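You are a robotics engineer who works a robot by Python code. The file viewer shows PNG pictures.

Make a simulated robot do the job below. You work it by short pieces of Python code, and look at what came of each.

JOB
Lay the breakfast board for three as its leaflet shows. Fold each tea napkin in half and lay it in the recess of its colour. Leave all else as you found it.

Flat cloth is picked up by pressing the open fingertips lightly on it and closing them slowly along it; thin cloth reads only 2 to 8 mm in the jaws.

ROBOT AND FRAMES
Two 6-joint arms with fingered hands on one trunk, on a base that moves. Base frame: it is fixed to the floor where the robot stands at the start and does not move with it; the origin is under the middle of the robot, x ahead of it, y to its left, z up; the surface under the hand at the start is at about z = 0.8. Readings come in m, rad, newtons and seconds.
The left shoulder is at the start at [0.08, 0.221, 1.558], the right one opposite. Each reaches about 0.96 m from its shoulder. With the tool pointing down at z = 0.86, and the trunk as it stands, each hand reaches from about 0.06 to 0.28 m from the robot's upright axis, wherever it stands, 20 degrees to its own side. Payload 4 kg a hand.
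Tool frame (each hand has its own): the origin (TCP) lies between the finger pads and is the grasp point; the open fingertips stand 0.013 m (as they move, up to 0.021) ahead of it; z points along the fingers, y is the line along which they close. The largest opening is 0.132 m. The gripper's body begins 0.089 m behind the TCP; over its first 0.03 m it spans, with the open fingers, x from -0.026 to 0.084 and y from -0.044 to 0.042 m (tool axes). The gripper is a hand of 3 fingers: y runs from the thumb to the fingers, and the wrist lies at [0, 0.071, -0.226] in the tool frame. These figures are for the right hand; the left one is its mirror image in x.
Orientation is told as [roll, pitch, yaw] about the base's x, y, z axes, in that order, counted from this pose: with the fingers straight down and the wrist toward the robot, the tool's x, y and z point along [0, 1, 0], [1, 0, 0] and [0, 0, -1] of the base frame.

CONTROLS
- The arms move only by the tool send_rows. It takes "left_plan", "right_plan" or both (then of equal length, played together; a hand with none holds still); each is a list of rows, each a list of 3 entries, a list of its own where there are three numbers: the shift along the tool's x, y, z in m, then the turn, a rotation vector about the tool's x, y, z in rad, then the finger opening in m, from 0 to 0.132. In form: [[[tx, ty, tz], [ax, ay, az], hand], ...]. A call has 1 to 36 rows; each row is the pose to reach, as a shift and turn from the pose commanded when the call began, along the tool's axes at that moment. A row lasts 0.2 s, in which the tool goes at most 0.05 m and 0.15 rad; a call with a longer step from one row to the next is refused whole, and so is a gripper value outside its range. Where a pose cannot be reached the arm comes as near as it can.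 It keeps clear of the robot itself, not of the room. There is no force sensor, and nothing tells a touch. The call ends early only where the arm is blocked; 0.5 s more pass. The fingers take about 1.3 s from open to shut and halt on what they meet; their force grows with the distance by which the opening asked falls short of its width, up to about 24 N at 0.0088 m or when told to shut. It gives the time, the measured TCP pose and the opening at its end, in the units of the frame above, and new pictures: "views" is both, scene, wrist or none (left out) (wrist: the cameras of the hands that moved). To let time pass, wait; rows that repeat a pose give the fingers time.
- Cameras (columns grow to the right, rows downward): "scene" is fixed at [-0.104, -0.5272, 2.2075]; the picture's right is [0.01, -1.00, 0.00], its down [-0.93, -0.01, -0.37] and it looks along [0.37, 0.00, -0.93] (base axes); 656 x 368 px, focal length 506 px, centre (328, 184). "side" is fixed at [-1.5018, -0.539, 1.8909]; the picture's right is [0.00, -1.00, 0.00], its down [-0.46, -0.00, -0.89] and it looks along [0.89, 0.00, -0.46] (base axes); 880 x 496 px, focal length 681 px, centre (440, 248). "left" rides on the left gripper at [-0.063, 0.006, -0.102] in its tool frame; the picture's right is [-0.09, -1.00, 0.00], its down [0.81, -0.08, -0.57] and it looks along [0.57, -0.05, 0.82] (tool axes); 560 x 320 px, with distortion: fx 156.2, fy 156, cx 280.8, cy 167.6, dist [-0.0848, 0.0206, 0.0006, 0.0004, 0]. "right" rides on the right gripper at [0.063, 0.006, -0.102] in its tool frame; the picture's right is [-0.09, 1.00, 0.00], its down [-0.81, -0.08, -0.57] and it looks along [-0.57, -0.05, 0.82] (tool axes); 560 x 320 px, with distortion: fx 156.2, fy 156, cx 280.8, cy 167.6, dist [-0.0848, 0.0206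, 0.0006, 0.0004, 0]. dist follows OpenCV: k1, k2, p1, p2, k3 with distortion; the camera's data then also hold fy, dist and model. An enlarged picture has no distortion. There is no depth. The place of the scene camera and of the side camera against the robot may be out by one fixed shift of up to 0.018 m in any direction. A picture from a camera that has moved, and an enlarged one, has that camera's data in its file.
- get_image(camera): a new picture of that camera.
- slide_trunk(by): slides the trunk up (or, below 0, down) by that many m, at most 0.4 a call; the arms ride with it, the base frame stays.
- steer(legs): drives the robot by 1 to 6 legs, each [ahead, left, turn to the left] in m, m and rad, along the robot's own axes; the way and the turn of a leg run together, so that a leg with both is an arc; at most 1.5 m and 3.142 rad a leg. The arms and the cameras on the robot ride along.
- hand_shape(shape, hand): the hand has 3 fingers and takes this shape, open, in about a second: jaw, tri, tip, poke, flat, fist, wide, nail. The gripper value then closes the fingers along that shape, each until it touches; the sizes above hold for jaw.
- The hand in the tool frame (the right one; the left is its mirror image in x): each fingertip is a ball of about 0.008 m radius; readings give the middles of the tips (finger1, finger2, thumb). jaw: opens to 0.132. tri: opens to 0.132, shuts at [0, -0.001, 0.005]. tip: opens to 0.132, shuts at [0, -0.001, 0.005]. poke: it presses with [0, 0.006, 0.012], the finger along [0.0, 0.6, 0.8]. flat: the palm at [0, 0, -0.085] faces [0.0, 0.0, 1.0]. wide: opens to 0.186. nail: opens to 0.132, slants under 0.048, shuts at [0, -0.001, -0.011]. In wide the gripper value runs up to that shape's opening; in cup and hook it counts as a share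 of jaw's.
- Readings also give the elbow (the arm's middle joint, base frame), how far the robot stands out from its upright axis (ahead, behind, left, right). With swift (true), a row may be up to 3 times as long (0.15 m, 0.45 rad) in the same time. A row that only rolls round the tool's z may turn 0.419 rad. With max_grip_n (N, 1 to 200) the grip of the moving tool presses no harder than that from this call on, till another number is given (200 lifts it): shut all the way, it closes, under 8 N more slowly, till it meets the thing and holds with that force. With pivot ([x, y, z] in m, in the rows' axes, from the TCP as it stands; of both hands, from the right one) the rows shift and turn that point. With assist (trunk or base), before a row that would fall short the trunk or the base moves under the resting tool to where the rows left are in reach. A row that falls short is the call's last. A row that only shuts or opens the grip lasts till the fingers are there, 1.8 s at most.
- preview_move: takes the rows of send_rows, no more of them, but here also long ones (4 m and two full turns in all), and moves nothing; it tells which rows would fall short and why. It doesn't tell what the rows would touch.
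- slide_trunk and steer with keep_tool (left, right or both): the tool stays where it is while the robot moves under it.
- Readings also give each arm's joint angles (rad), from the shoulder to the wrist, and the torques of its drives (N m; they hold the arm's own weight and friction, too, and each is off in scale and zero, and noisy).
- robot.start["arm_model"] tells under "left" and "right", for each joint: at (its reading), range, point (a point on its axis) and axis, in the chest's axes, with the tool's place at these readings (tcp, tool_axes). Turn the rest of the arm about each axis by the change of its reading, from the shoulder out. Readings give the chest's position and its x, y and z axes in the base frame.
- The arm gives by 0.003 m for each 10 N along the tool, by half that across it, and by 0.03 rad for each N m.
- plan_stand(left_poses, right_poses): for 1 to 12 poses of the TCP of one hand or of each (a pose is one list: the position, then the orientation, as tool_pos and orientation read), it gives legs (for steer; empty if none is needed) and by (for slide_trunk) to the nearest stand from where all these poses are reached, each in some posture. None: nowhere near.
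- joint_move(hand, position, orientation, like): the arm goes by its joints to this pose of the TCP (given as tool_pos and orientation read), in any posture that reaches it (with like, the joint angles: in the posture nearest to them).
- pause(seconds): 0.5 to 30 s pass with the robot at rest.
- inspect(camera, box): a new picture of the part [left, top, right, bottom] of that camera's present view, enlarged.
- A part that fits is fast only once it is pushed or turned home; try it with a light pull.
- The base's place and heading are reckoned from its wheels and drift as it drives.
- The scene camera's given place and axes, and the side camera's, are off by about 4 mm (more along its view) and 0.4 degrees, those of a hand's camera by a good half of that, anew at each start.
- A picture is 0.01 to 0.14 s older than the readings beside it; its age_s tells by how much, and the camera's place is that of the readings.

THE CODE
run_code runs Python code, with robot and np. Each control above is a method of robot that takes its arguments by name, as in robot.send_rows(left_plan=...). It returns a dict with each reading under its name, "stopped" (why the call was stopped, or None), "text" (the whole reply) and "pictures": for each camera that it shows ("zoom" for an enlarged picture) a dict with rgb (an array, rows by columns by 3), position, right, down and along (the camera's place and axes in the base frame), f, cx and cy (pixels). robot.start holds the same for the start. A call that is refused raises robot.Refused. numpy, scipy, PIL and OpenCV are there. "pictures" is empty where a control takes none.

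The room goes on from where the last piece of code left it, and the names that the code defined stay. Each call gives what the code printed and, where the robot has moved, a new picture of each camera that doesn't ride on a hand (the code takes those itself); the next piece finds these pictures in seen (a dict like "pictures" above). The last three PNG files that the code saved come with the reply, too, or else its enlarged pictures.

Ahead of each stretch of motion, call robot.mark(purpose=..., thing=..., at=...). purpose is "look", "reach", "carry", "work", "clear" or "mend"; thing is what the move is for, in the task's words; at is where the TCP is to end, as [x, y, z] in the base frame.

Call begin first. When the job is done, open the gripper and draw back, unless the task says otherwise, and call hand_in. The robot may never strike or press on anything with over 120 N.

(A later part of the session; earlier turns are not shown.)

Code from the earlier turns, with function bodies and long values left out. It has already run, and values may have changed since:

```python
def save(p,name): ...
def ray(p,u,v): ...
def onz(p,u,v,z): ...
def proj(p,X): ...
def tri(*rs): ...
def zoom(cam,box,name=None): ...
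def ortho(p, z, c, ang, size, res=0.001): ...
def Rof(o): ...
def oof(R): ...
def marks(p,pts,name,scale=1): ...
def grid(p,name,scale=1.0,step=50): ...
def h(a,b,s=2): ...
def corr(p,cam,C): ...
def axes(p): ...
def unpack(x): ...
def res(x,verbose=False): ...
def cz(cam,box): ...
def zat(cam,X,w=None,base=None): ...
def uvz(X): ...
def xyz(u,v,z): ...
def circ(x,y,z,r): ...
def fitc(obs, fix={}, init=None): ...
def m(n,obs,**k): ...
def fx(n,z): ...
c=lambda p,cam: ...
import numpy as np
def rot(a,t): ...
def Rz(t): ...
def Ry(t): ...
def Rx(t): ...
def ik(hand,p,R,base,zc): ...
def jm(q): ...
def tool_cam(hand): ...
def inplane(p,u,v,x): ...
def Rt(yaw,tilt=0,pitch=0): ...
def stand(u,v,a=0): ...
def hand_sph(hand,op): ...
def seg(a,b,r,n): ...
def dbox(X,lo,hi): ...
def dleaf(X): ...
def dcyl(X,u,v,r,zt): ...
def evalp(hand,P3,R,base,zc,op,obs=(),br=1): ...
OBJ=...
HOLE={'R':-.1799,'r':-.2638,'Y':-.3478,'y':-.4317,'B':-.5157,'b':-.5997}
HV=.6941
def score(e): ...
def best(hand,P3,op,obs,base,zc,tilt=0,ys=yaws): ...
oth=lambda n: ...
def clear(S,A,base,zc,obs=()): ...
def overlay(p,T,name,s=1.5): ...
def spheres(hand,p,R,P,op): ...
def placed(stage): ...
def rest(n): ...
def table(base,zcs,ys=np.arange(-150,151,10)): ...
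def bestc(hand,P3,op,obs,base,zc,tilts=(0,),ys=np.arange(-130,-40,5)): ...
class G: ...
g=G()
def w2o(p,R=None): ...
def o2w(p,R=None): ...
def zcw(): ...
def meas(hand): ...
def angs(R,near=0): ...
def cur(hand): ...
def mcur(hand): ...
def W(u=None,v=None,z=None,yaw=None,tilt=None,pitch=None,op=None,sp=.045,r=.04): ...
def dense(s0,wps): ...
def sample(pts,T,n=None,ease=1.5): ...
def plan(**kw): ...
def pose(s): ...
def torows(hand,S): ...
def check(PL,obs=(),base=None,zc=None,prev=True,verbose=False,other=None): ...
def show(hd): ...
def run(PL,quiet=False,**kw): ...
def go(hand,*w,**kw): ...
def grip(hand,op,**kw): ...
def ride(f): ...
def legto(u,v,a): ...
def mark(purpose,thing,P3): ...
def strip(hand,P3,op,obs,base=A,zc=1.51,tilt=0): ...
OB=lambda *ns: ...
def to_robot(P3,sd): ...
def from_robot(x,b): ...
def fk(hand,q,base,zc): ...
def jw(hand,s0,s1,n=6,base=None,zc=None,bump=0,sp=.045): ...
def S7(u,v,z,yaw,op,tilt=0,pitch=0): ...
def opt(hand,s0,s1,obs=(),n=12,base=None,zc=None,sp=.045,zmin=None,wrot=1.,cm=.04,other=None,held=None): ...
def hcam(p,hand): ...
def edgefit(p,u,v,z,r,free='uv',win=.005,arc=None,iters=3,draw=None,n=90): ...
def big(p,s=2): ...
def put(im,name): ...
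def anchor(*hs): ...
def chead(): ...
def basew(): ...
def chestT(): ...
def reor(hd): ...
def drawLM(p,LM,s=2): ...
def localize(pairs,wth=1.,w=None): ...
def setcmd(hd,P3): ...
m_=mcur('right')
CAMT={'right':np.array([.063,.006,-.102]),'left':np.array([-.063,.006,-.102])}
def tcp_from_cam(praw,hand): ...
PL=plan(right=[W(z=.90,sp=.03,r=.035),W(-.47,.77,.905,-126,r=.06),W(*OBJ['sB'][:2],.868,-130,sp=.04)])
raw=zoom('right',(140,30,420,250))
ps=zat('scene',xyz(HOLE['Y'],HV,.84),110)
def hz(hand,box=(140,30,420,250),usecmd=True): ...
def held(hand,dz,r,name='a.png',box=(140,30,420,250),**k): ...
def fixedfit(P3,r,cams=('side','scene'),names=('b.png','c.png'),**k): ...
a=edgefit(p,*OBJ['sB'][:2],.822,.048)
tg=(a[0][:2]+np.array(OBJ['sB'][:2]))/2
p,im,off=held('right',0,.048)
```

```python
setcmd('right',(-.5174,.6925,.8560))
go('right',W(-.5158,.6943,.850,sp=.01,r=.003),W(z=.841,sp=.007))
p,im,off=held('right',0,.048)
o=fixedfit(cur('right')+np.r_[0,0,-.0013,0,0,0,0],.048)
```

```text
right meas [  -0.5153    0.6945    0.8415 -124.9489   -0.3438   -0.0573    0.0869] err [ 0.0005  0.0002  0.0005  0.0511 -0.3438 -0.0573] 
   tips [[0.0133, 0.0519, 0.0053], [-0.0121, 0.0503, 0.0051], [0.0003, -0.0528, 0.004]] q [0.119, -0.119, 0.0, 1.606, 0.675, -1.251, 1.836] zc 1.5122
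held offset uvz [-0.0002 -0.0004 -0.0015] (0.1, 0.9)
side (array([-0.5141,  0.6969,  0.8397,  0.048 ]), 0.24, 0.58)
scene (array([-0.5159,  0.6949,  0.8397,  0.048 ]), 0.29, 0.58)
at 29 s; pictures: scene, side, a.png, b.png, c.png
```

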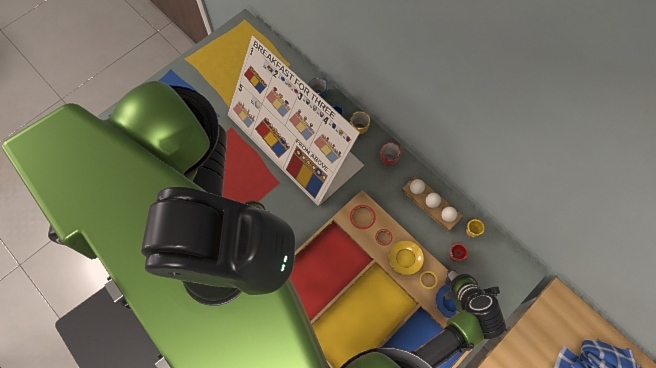

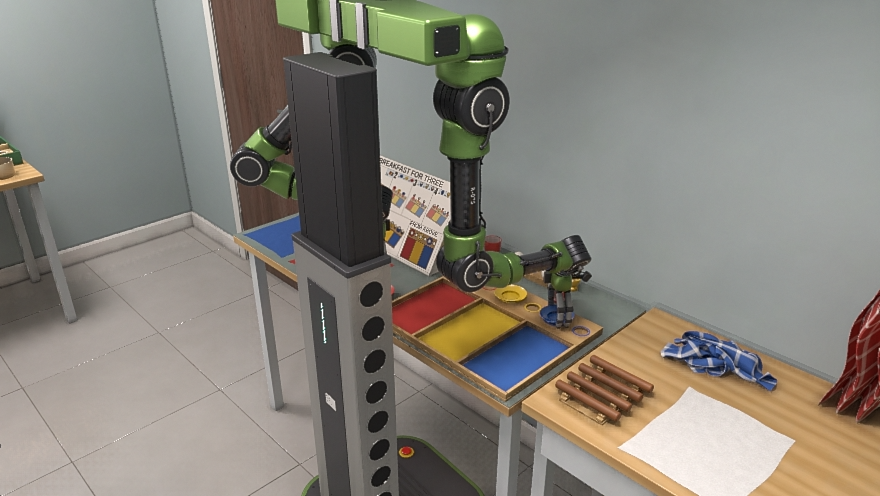

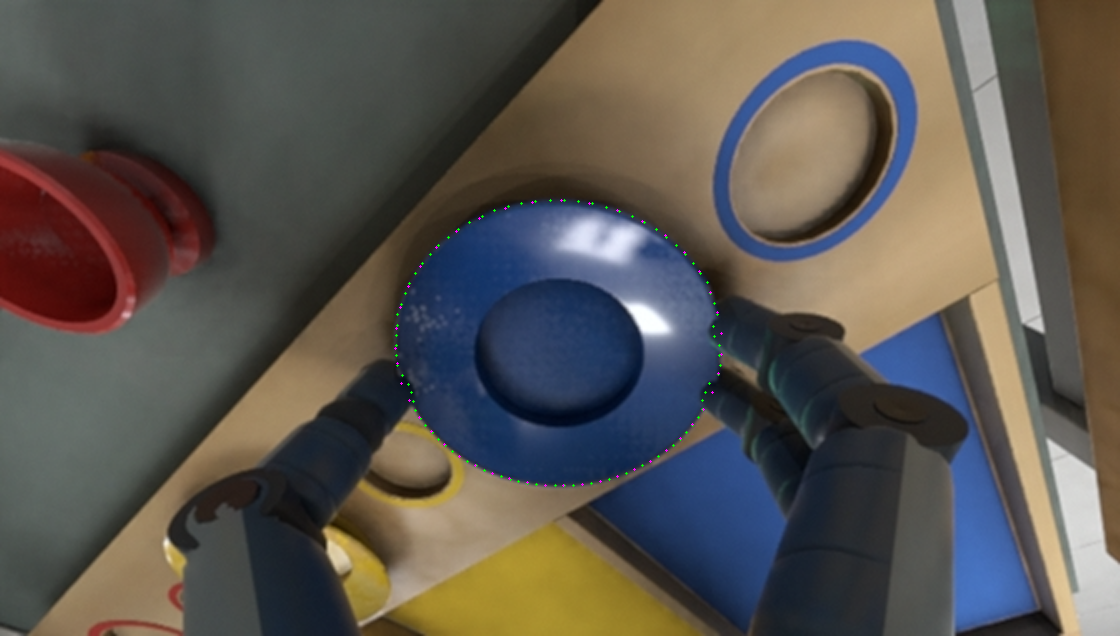

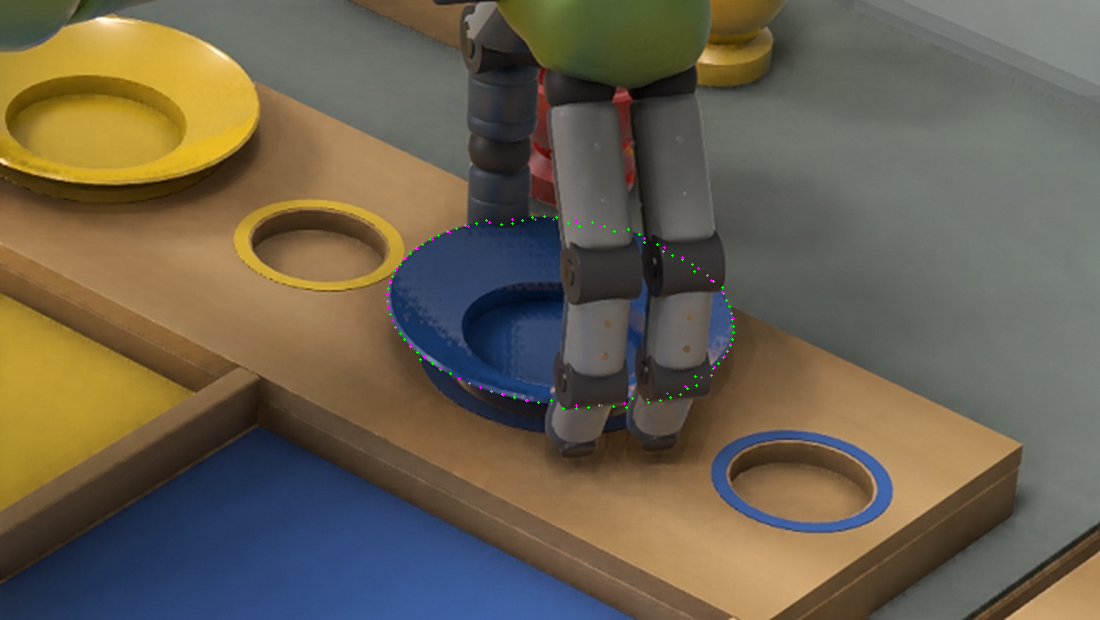

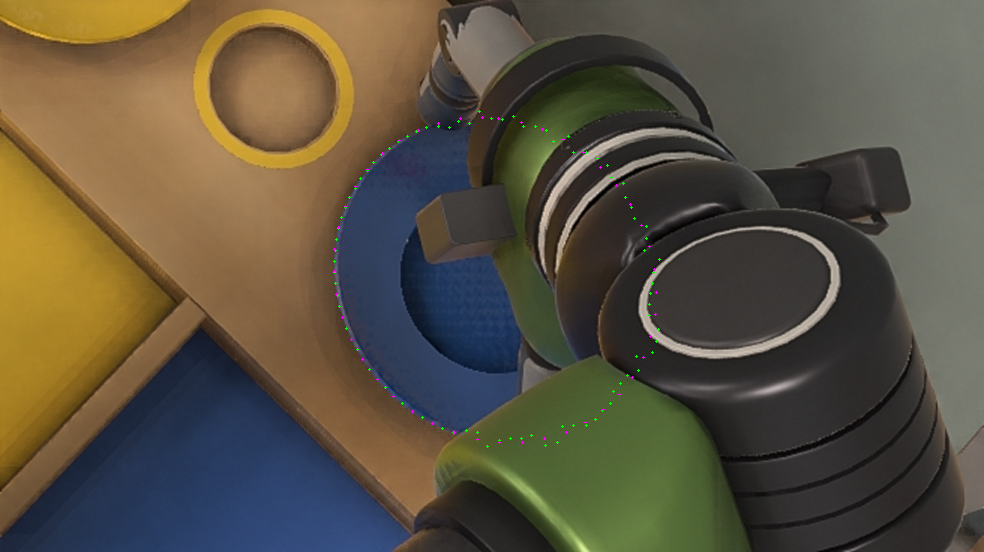

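```python
SAU=[(HOLE[k],HV,.048,.839) for k in 'RYB']
PL=plan(right=[W(z=.92,op=.114,sp=.03,r=.04),W(-.79,.63,.96,-140,op=.07)])
PL['right'][:,6]=np.r_[[.114]*3,np.linspace(.11,.07,len(PL['right'])-3)]
check(PL,SAU+OB('eR','eY'),prev=False)
mark('clear','blue saucer',(-.79,.63,.96))
grip('right',.114,quiet=True)
run(PL)
fixedfit((HOLE['B'],HV,.839),.048)
show('left')
p=hz('left'); im=big(p); a=edgefit(p,*OBJ['sR'][:2],.822,.048,draw=im); print(a,cur('left')); put(im,'a.png')
```

```text
right 11 rows {'wall': (206, 1), 'leaf': (394, 2), 'table': (105, 1), 'col': (39, 3), 'obj': (9, 1)} jm [1.03 1.02 0.69 2.14 0.22 1.06] |q6|min 1.27 dq 0.12
arm-arm 273 mm row 5
right meas [  -0.7871    0.63      0.9613 -139.913    -0.4011    0.0573    0.0703] err [ 0.0029 -0.      0.0013  0.087  -0.4011  0.0573] 
   tips [[0.0118, 0.0435, 0.0052], [-0.0113, 0.0428, 0.0052], [0.0003, -0.0436, 0.0045]] q [0.841, 0.079, 0.0, 1.737, 0.716, -1.796, 1.695] zc 1.5122
side (array([-0.5158,  0.6954,  0.839 ,  0.048 ]), 0.15, 0.91)
scene (array([-0.5162,  0.6949,  0.839 ,  0.048 ]), 0.06, 1.0)
left meas [  -0.0412    0.4419    0.9148 -120.308     0.1719    0.1146    0.1137] err [-0.0009 -0.0023  0.0002 -0.0327  0.1719  0.1146] 
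   tips [[-0.0119, 0.0643, 0.0046], [0.0121, 0.064, 0.0051], [0.0004, -0.0643, 0.0045]] q [-0.682, -0.916, 0.0, 2.264, -0.677, -1.548, -1.246] zc 1.5122
(array([-0.0415,  0.4425,  0.822 ,  0.048 ]), 0.39, 0.64) [  -0.0403    0.4442    0.9146 -120.2753    0.        0.        0.112 ]
at 34 s; pictures: scene, side, b.png, c.png, a.png
```

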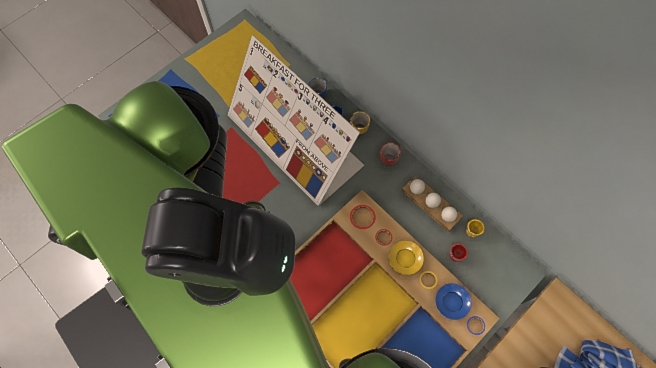

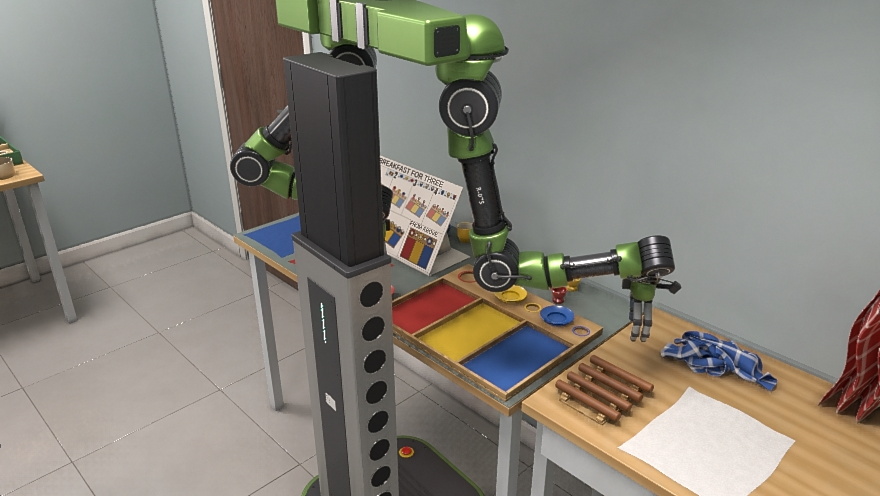

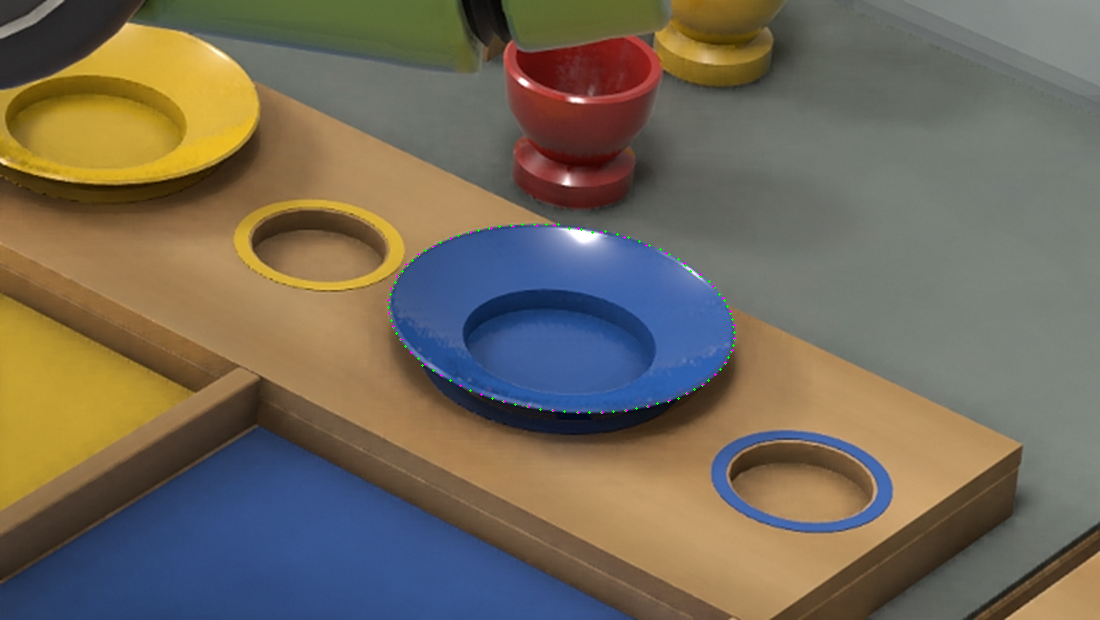

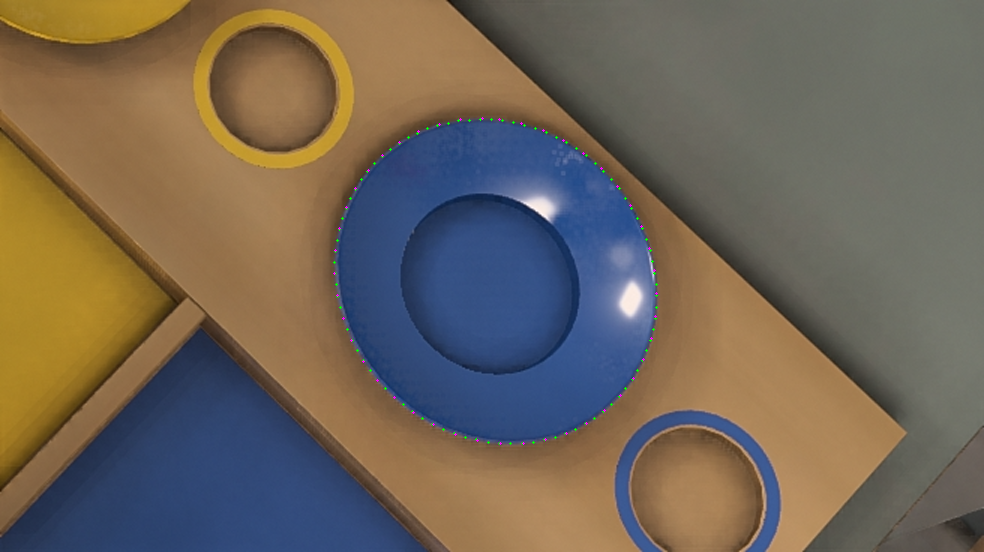

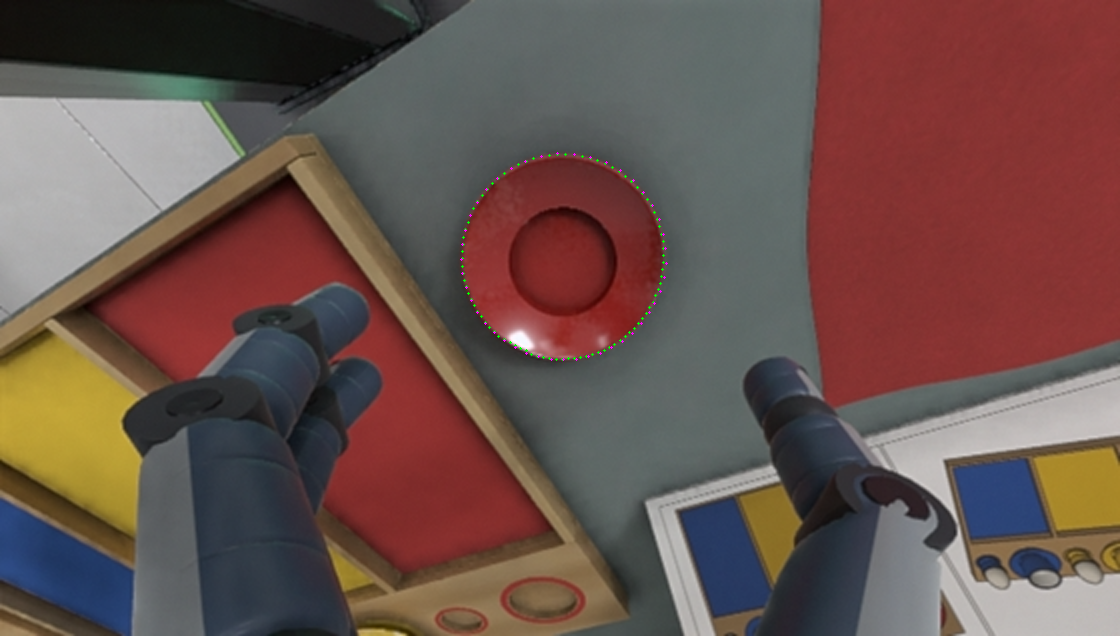

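```python
setcmd('left',(-.0411,.4418,.9148))
PL=plan(left=[W(*OBJ['sR'][:2],.86,-133,sp=.03,r=.01),W(z=.823,sp=.018)]); check(PL,SAU[1:])
mark('reach','red saucer',(*OBJ['sR'][:2],.823))
run(PL)
grip('left',.08,max_grip_n=10)
p,im,off=held('left',-.001,.048)
PL=plan(left=[W(z=.875,sp=.02,r=.025),W(HOLE['R']+.005,HV-.01,.878,-128,sp=.04,r=.015),W(HOLE['R'],HV,.856,sp=.015)]); check(PL,SAU[1:])
```

```text
left 6 rows {'wall': (481, 1), 'leaf': (140, 6), 'table': (105, 6), 'col': (68, 4), 'obj': (309, 6)} jm [1.18 0.24 0.32 2.12 0.53 1.69] |q6|min 1.24 dq 0.09
arm-arm 317 mm row 1
preview: every row is in reach
left meas [  -0.0428    0.4398    0.8231 -132.8554    0.        0.1146    0.1137] err [-0.0006  0.0004  0.0001  0.1446  0.      0.1146] 
   tips [[-0.0119, 0.0643, 0.0046], [0.0121, 0.064, 0.0051], [0.0004, -0.0643, 0.0045]] q [-0.796, -0.843, 0.0, 1.957, -0.724, -1.304, -1.171] zc 1.5122
left meas [  -0.0427    0.4397    0.8231 -132.8554    0.        0.1146    0.0861] err [-0.0005  0.0003  0.0001  0.1446  0.      0.1146] 
   tips [[-0.0116, 0.0511, 0.0048], [0.0126, 0.0516, 0.0046], [-0.0001, -0.0531, 0.0036]] q [-0.798, -0.843, 0.0, 1.957, -0.723, -1.306, -1.169] zc 1.5122
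held offset uvz [-0.0014 -0.0005 -0.0011] (0.19, 0.9)
left 13 rows {'wall': (230, 13), 'leaf': (36, 8), 'table': (111, 1), 'col': (40, 13), 'obj': (68, 13)} jm [1.18 0.26 0.43 2.12 0.51 1.32] |q6|min 1.26 dq 0.13
arm-arm 286 mm row 9
preview: every row is in reach
at 36 s; pictures: scene, side, a.png
```

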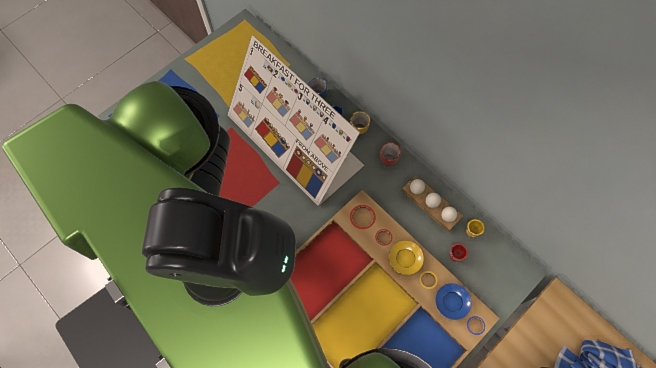

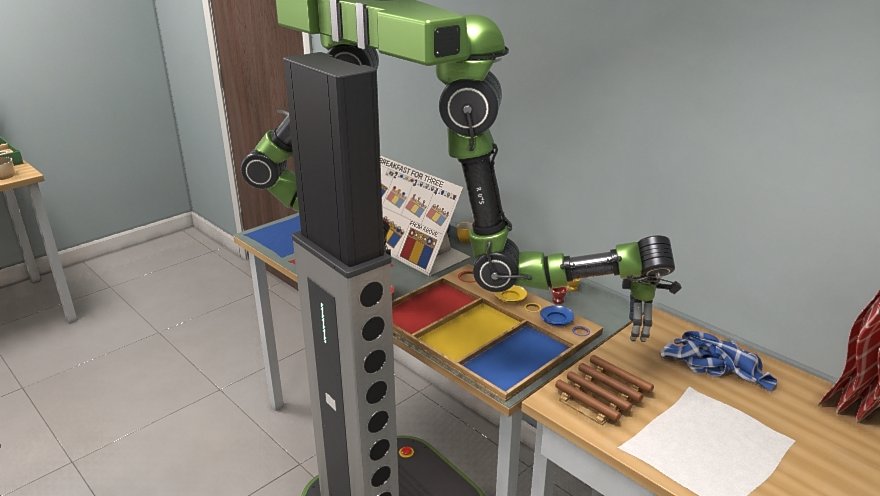

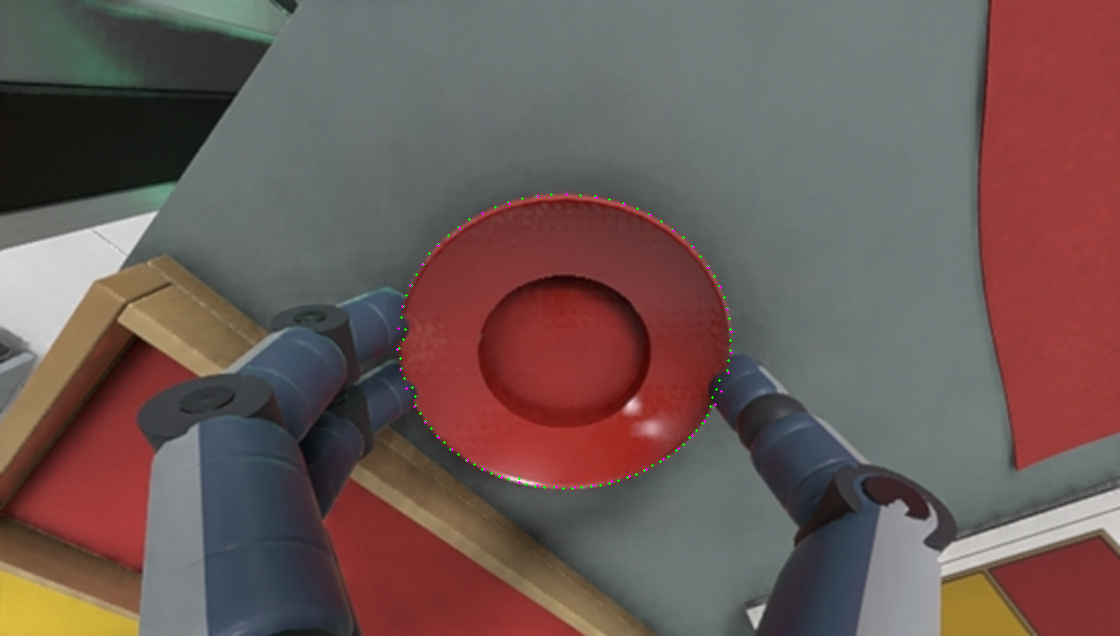

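```python
mark('carry','red saucer',(HOLE['R'],HV,.8405))
run(PL)
p,im,off=held('left',-.001,.048)
print([edgefit(p,HOLE[k],HV,.825,.0244,win=.003,draw=im) for k in 'r']); put(im,'a.png')
o=fixedfit(cur('left')+np.r_[0,0,-.001,0,0,0,0],.048)
```

```text
left meas [  -0.1789    0.6933    0.8559 -128.2713   -0.1146    0.2292    0.0853] err [ 0.001  -0.0008 -0.0001 -0.2713 -0.1146  0.2292] 
   tips [[-0.0116, 0.0511, 0.0048], [0.0126, 0.0516, 0.0046], [-0.0001, -0.0531, 0.0036]] q [-0.459, -0.138, 0.0, 1.665, -0.7, -1.457, -1.637] zc 1.5124
held offset uvz [-0.0011 -0.0003 -0.0014] (0.11, 0.88)
[(array([-0.263 ,  0.6939,  0.825 ,  0.0244]), 0.95, 0.42)]
side (array([-0.1791,  0.6939,  0.855 ,  0.048 ]), 0.56, 0.53)
scene (array([-0.1798,  0.6918,  0.855 ,  0.048 ]), 1.17, 0.41)
at 40 s; pictures: scene, side, a.png, b.png, c.png
```

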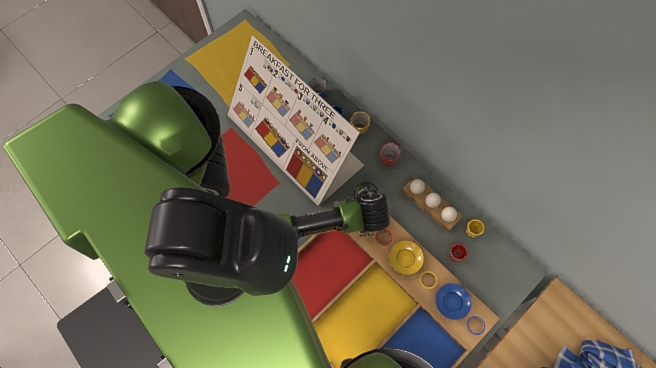

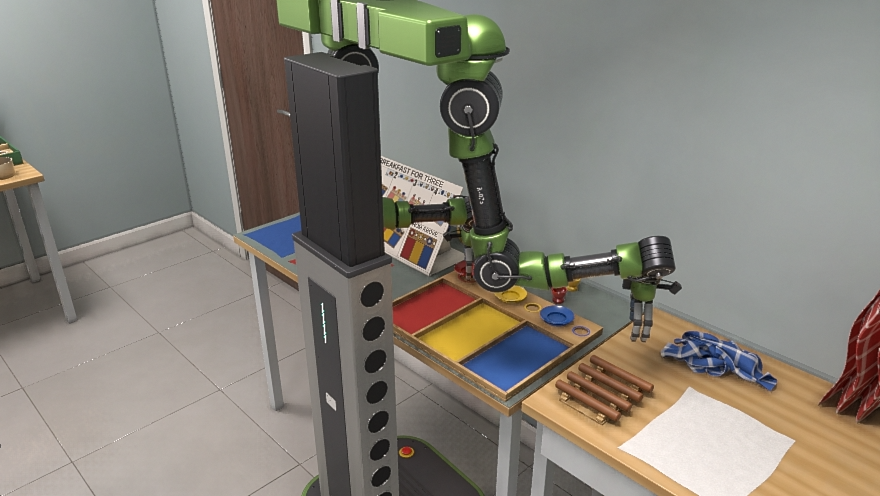

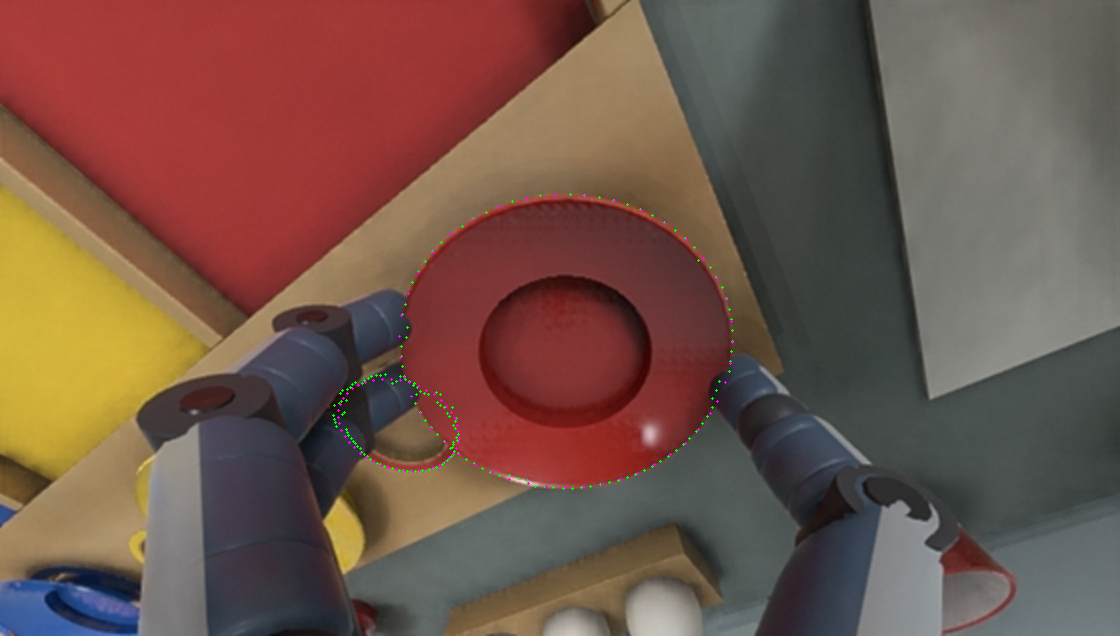

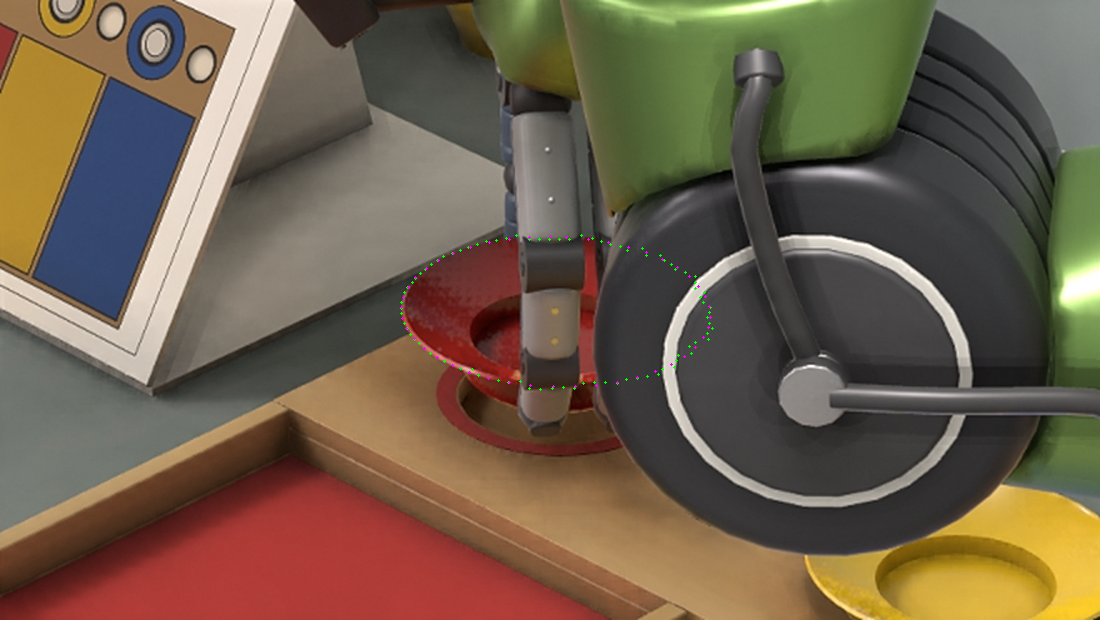

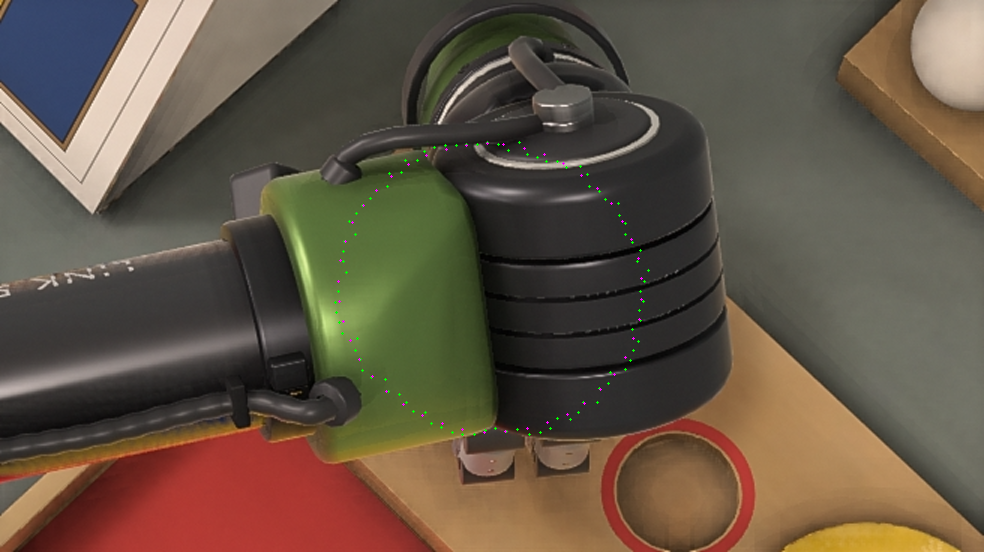

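```python
print(uvz(onz(p,*h(779,373),.825)))
go('left',W(HOLE['R']+.0003,HV+.0003,.8405,sp=.007))
p,im,off=held('left',-.001,.048)
o=fixedfit(cur('left')+np.r_[0,0,-.001,0,0,0,0],.048,cams=('side',))
ys=np.arange(-220,60,10); bw=basew()
print('cR',strip('left',(*OBJ['cR'][:2],.851),.078,OB('cY','g1'),bw,zcw()))
print('cR hov',strip('left',(*OBJ['cR'][:2],.92),.078,OB('cY','g1'),bw,zcw()))
PL=plan(left=[W(z=.905,sp=.03,r=.035),W(-.17,.79,.915,-135,op=.09,r=.05),W(-.15,.875,.905,-135,op=.08,r=.04),W(*OBJ['cR'][:2],.89,-135,op=.078,sp=.03)])
PL['left'][:3,6]=.114
check(PL,SAU+OB('cR','cY','g1'),verbose=True)
```

```text
[-0.1228  0.7525  0.825 ]
left meas [  -0.18      0.693     0.8417 -128.2713   -0.1146    0.2292    0.0853] err [-0.0004 -0.0014  0.0012 -0.2713 -0.1146  0.2292] 
   tips [[-0.0116, 0.0511, 0.0048], [0.0126, 0.0516, 0.0046], [-0.0001, -0.0531, 0.0036]] q [-0.456, -0.129, 0.0, 1.613, -0.703, -1.422, -1.611] zc 1.5124
held offset uvz [-0.0011 -0.0001 -0.0013] (0.11, 0.84)
side (array([-0.1774,  0.6958,  0.8395,  0.048 ]), 0.57, 0.52)
cR -150:26 -140:33 -130:36 -120:33 -110:30 -100:28 -90:27 -80:25
cR hov -220:24 -210:32 -200:30 -170:28 -160:30 -150:33 -140:38 -130:34 -120:30 -110:30 -100:28 -90:27 -80:27
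1 [  -0.18     0.694    0.85  -128.       0.       0.       0.114] [-0.45 -0.13  1.64 -0.7  -1.45 -1.64] {'wall': 230, 'leaf': 66, 'table': 132, 'col': 40, 'obj': 9}
2 [  -0.18     0.695    0.878 -128.021    0.       0.       0.114] [-0.45 -0.14  1.73 -0.69 -1.51 -1.69] {'wall': 230, 'leaf': 62, 'table': 160, 'col': 40, 'obj': 27}
3 [  -0.177    0.715    0.906 -129.537    0.       0.       0.114] [-0.41 -0.1   1.78 -0.68 -1.53 -1.79] {'wall': 210, 'leaf': 62, 'table': 165, 'col': 40, 'obj': 50}
4 [  -0.173    0.759    0.911 -132.644    0.       0.       0.086] [-0.34 -0.01  1.7  -0.66 -1.46 -1.89] {'wall': 167, 'leaf': 57, 'table': 168, 'col': 52, 'obj': 56}
5 [  -0.166    0.804    0.912 -134.611    0.       0.       0.087] [-0.28  0.08  1.59 -0.64 -1.4  -1.96] {'wall': 124, 'leaf': 37, 'table': 172, 'col': 78, 'obj': 44}
6 [  -0.156    0.847    0.908 -135.       0.       0.       0.083] [-0.22  0.19  1.45 -0.63 -1.33 -1.99] {'wall': 81, 'leaf': 35, 'table': 179, 'col': 98, 'obj': 33}
7 [  -0.136    0.877    0.901 -135.       0.       0.       0.08 ] [-0.17  0.26  1.34 -0.62 -1.26 -2.01] {'wall': 50, 'leaf': 43, 'table': 183, 'col': 113, 'obj': 25}
8 [  -0.111    0.886    0.893 -135.       0.       0.       0.078] [-0.11  0.27  1.3  -0.61 -1.2  -2.04] {'wall': 41, 'leaf': 48, 'table': 175, 'col': 118, 'obj': 19}
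9 [  -0.102    0.889    0.89  -135.       0.       0.       0.078] [-0.09  0.27  1.28 -0.61 -1.18 -2.05] {'wall': 39, 'leaf': 49, 'table': 173, 'col': 120, 'obj': 20}
left 9 rows {'wall': (39, 9), 'leaf': (35, 6), 'table': (132, 1), 'col': (40, 1), 'obj': (9, 1)} jm [1.42 1.01 0.79 2.16 0.48 0.95] |q6|min 1.18 dq 0.14
arm-arm 294 mm row 2
preview: every row is in reach
at 41 s; pictures: scene, side, a.png, b.png
```

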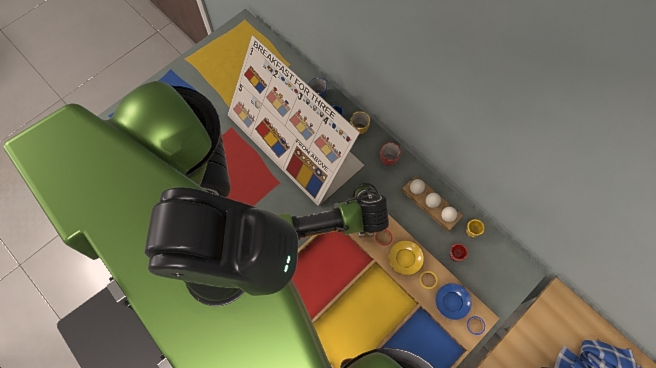

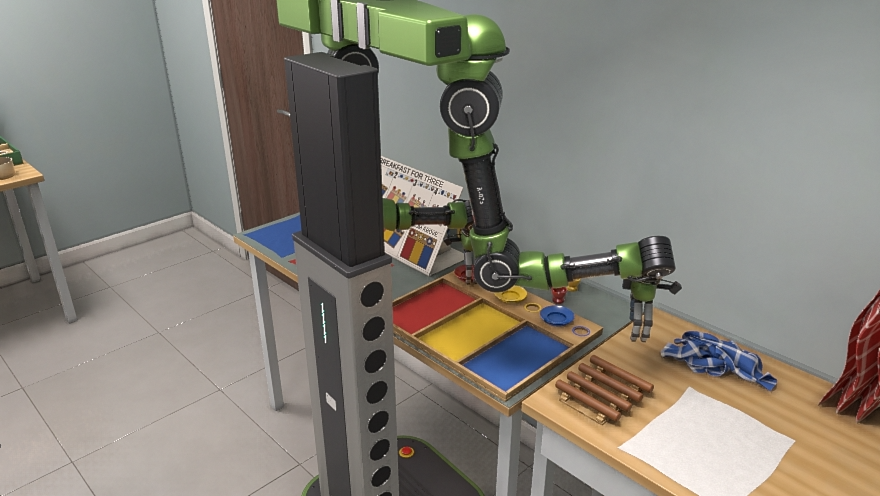

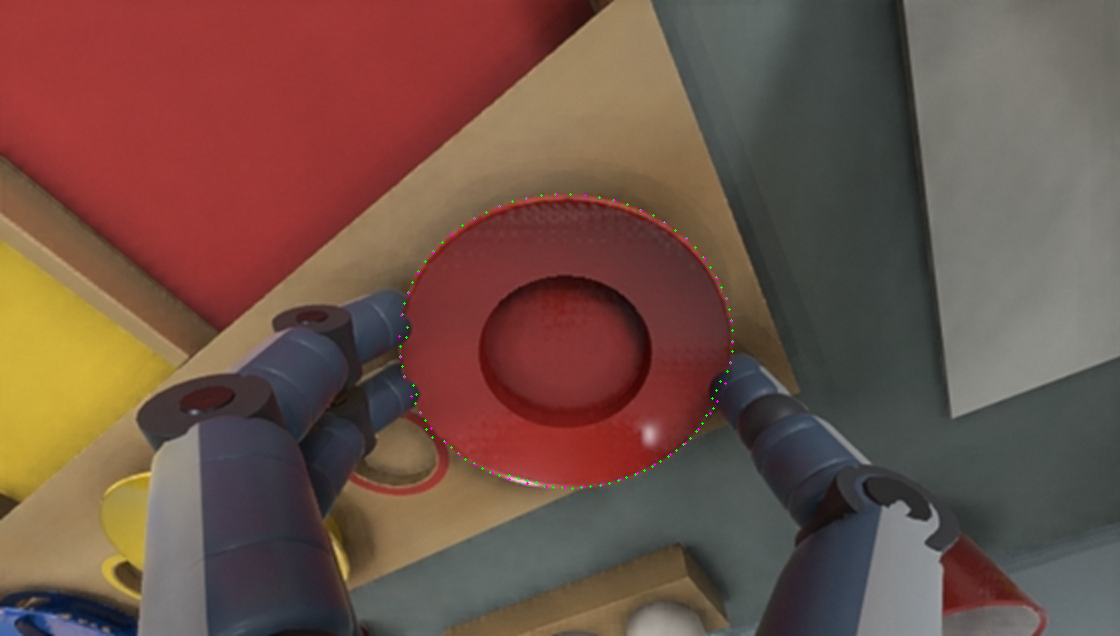

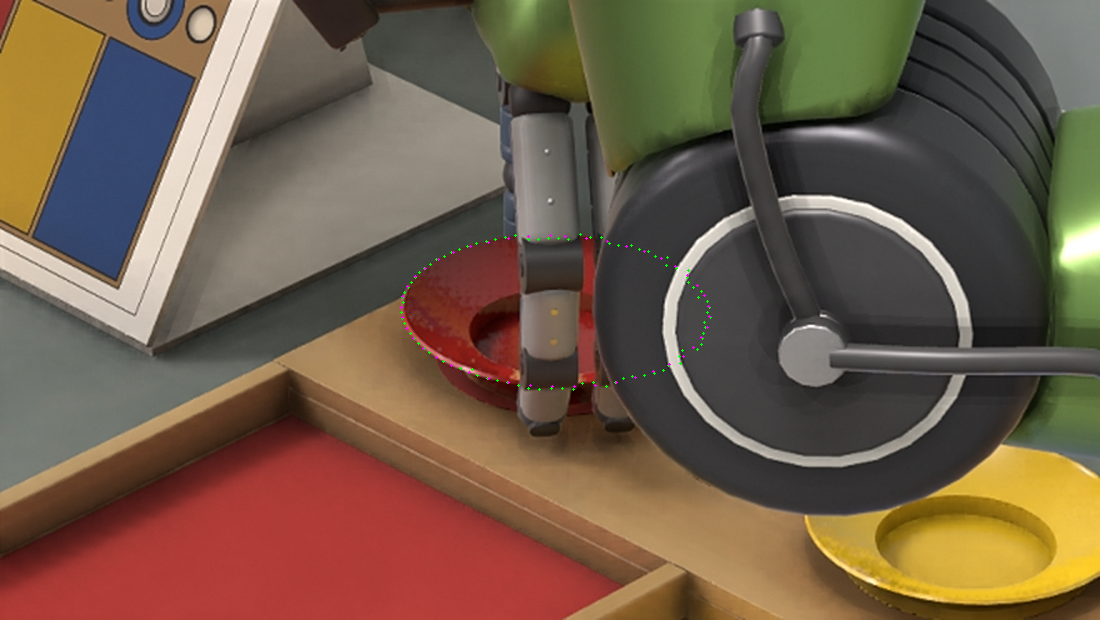

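```python
def opening(PL,hand,a,b,hold=3):
    n=len(PL[hand]); PL[hand][:,6]=np.r_[[a]*hold,np.linspace(a,b,max(2,(n-hold)*2//3+1))[1:],[b]*n][:n]
opening(PL,'left',.114,.078,2)
mark('clear','red saucer',(HOLE['R'],HV,.9))
grip('left',.114,quiet=True)
mark('reach','red cup',(*OBJ['cR'][:2],.851))
run(PL)
p=hz('left',(60,0,500,250)); im=big(p); a=edgefit(p,*OBJ['cR'][:2],.8587,.03,draw=im,win=.003); print(a,edgefit(p,*OBJ['cR'][:2],.8587,.03,'uvz',win=.003)); put(im,'a.png')
o=fixedfit((HOLE['R'],HV,.839),.048)
```

```text
left meas [  -0.1021    0.8866    0.8909 -135.1579    0.        0.1146    0.0732] err [-0.0004 -0.0024  0.0009 -0.1579  0.      0.1146] 
   tips [[-0.0114, 0.0453, 0.0053], [0.0118, 0.0448, 0.0054], [-0.0007, -0.046, 0.005]] q [-0.094, 0.257, 0.0, 1.304, -0.606, -1.183, -2.054] zc 1.513
(array([-0.1022,  0.8909,  0.8587,  0.03  ]), 0.29, 1.0) (array([-0.1026,  0.8914,  0.8574,  0.03  ]), 0.09, 1.0)
side (array([-0.1802,  0.6923,  0.839 ,  0.048 ]), 0.32, 0.68)
scene (array([-0.1798,  0.6922,  0.839 ,  0.048 ]), 0.13, 0.99)
at 45 s; pictures: scene, side, a.png, b.png, c.png
```

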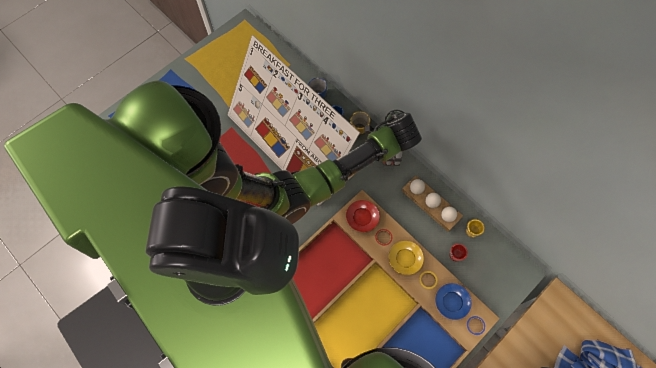

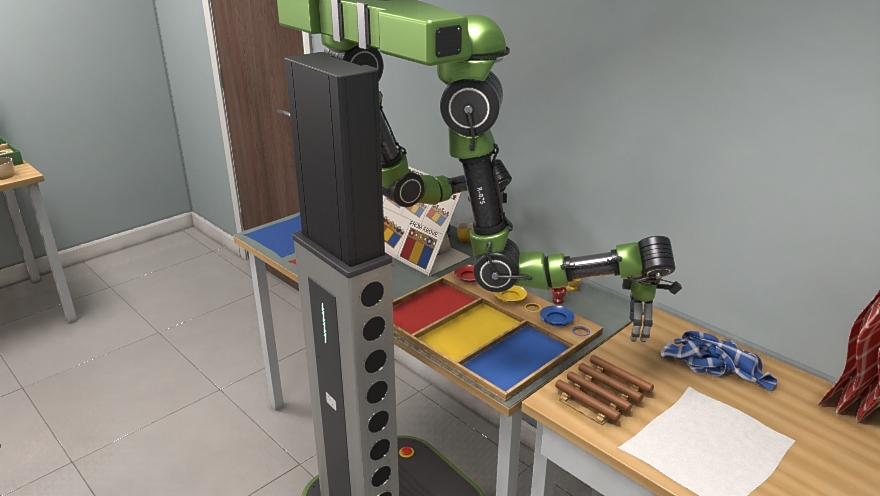

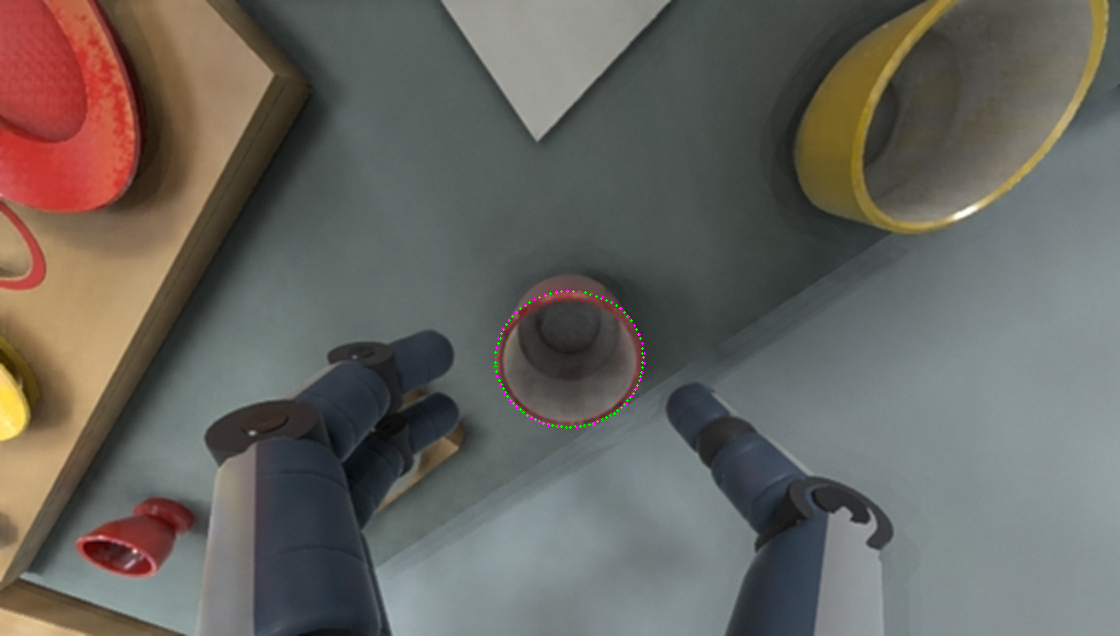

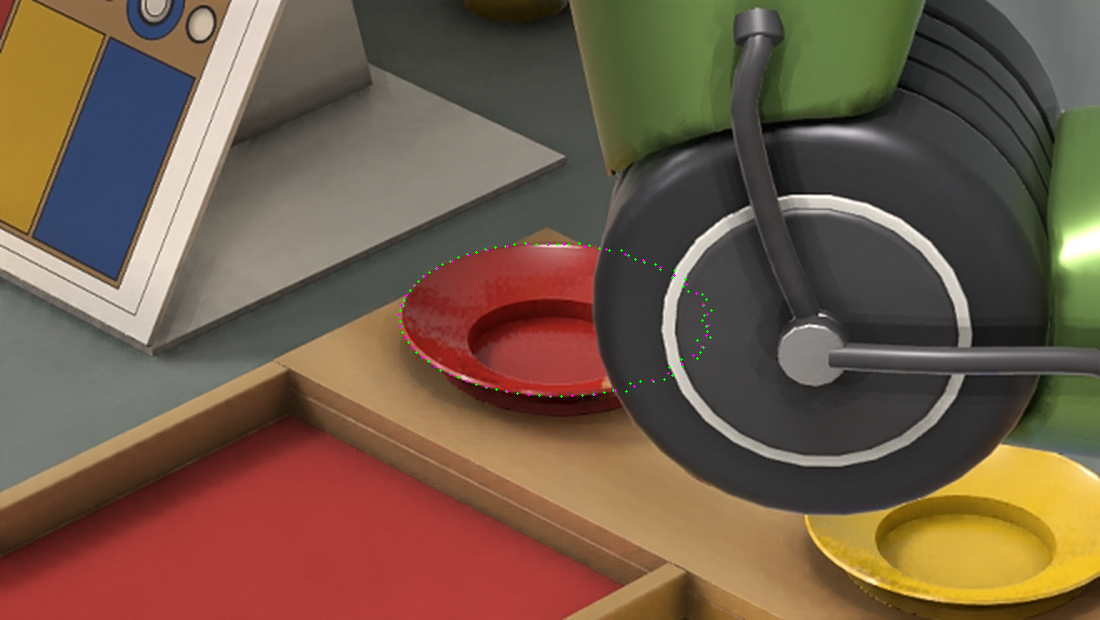

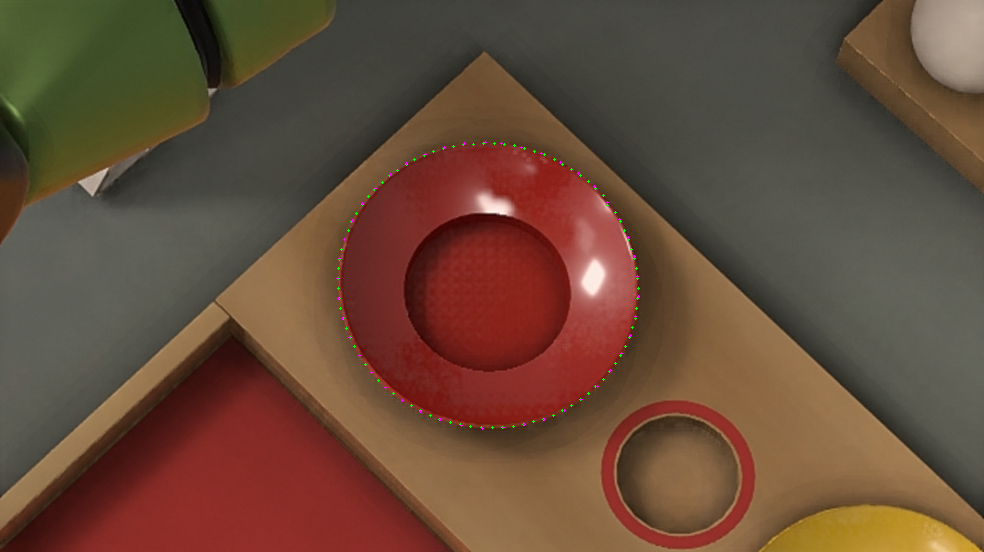

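```python
SC={'R':(-.1798,.6922),'Y':(-.3481,.6923),'B':(-.5162,.6949)}
c0=cur('left'); setcmd('left',c0[:3]+[0,-.002,.001])
go('left',W(-.102,.8893,.851,op=.078,sp=.016))
grip('left',.045,max_grip_n=8)
assert .05<g.st['left_opening']<.063
p,im,off=held('left',.0077,.03,win=.003)
PL=plan(left=[W(z=.905,sp=.02,r=.02),W(-.155,.87,.918,sp=.035,r=.04),W(SC['R'][0],SC['R'][1]+.02,.918,-130,sp=.04,r=.02),W(*SC['R'],.895,sp=.015)])
check(PL,SAU+OB('cY','g1'))
mark('carry','red cup',(*SC['R'],.876))
run(PL)
p,im,off=held('left',.0077,.03,win=.003)
print(edgefit(p,*SC['R'],.839,.048,draw=im,win=.003)); put(im,'a.png')
o=fixedfit(cur('left')+np.r_[0,0,.0077,0,0,0,0],.03,cams=('side',))
```

```text
left meas [  -0.1031    0.8907    0.8507 -135.1006    0.        0.1146    0.0782] err [-0.0011  0.0014 -0.0003 -0.1006  0.      0.1146] 
   tips [[-0.012, 0.0461, 0.0053], [0.012, 0.0459, 0.0054], [0.0, -0.0479, 0.0047]] q [-0.093, 0.29, 0.0, 1.14, -0.642, -1.077, -1.969] zc 1.513
left meas [  -0.103     0.8908    0.8504 -135.1006    0.        0.1146    0.0524] err [-0.001   0.0015 -0.0006 -0.1006  0.      0.1146] 
   tips [[-0.012, 0.0348, 0.0051], [0.0123, 0.033, 0.0048], [0.0, -0.0347, 0.0038]] q [-0.093, 0.29, 0.0, 1.138, -0.642, -1.075, -1.969] zc 1.513
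held offset uvz [-0.0053  0.0025  0.0016] (0.29, 0.72)
left 12 rows {'wall': (38, 1), 'leaf': (33, 6), 'table': (140, 1), 'col': (40, 10), 'obj': (40, 12)} jm [1.42 1.   0.76 2.17 0.46 0.95] |q6|min 1.10 dq 0.10
arm-arm 290 mm row 12
preview: every row is in reach
left meas [  -0.1788    0.6926    0.8949 -129.9331   -0.0573    0.2865    0.0519] err [ 0.001   0.0004 -0.0001  0.0669 -0.0573  0.2865] 
   tips [[-0.012, 0.0348, 0.0051], [0.0123, 0.033, 0.0048], [0.0, -0.0347, 0.0038]] q [-0.454, -0.155, 0.0, 1.794, -0.691, -1.522, -1.735] zc 1.5117
held offset uvz [-0.0022  0.0023  0.002 ] (0.38, 0.64)
(array([-0.1821,  0.6917,  0.839 ,  0.048 ]), 0.5, 0.61)
side (array([-0.1768,  0.6944,  0.9027,  0.03  ]), 1.23, 0.37)
at 50 s; pictures: scene, side, a.png, b.png
```

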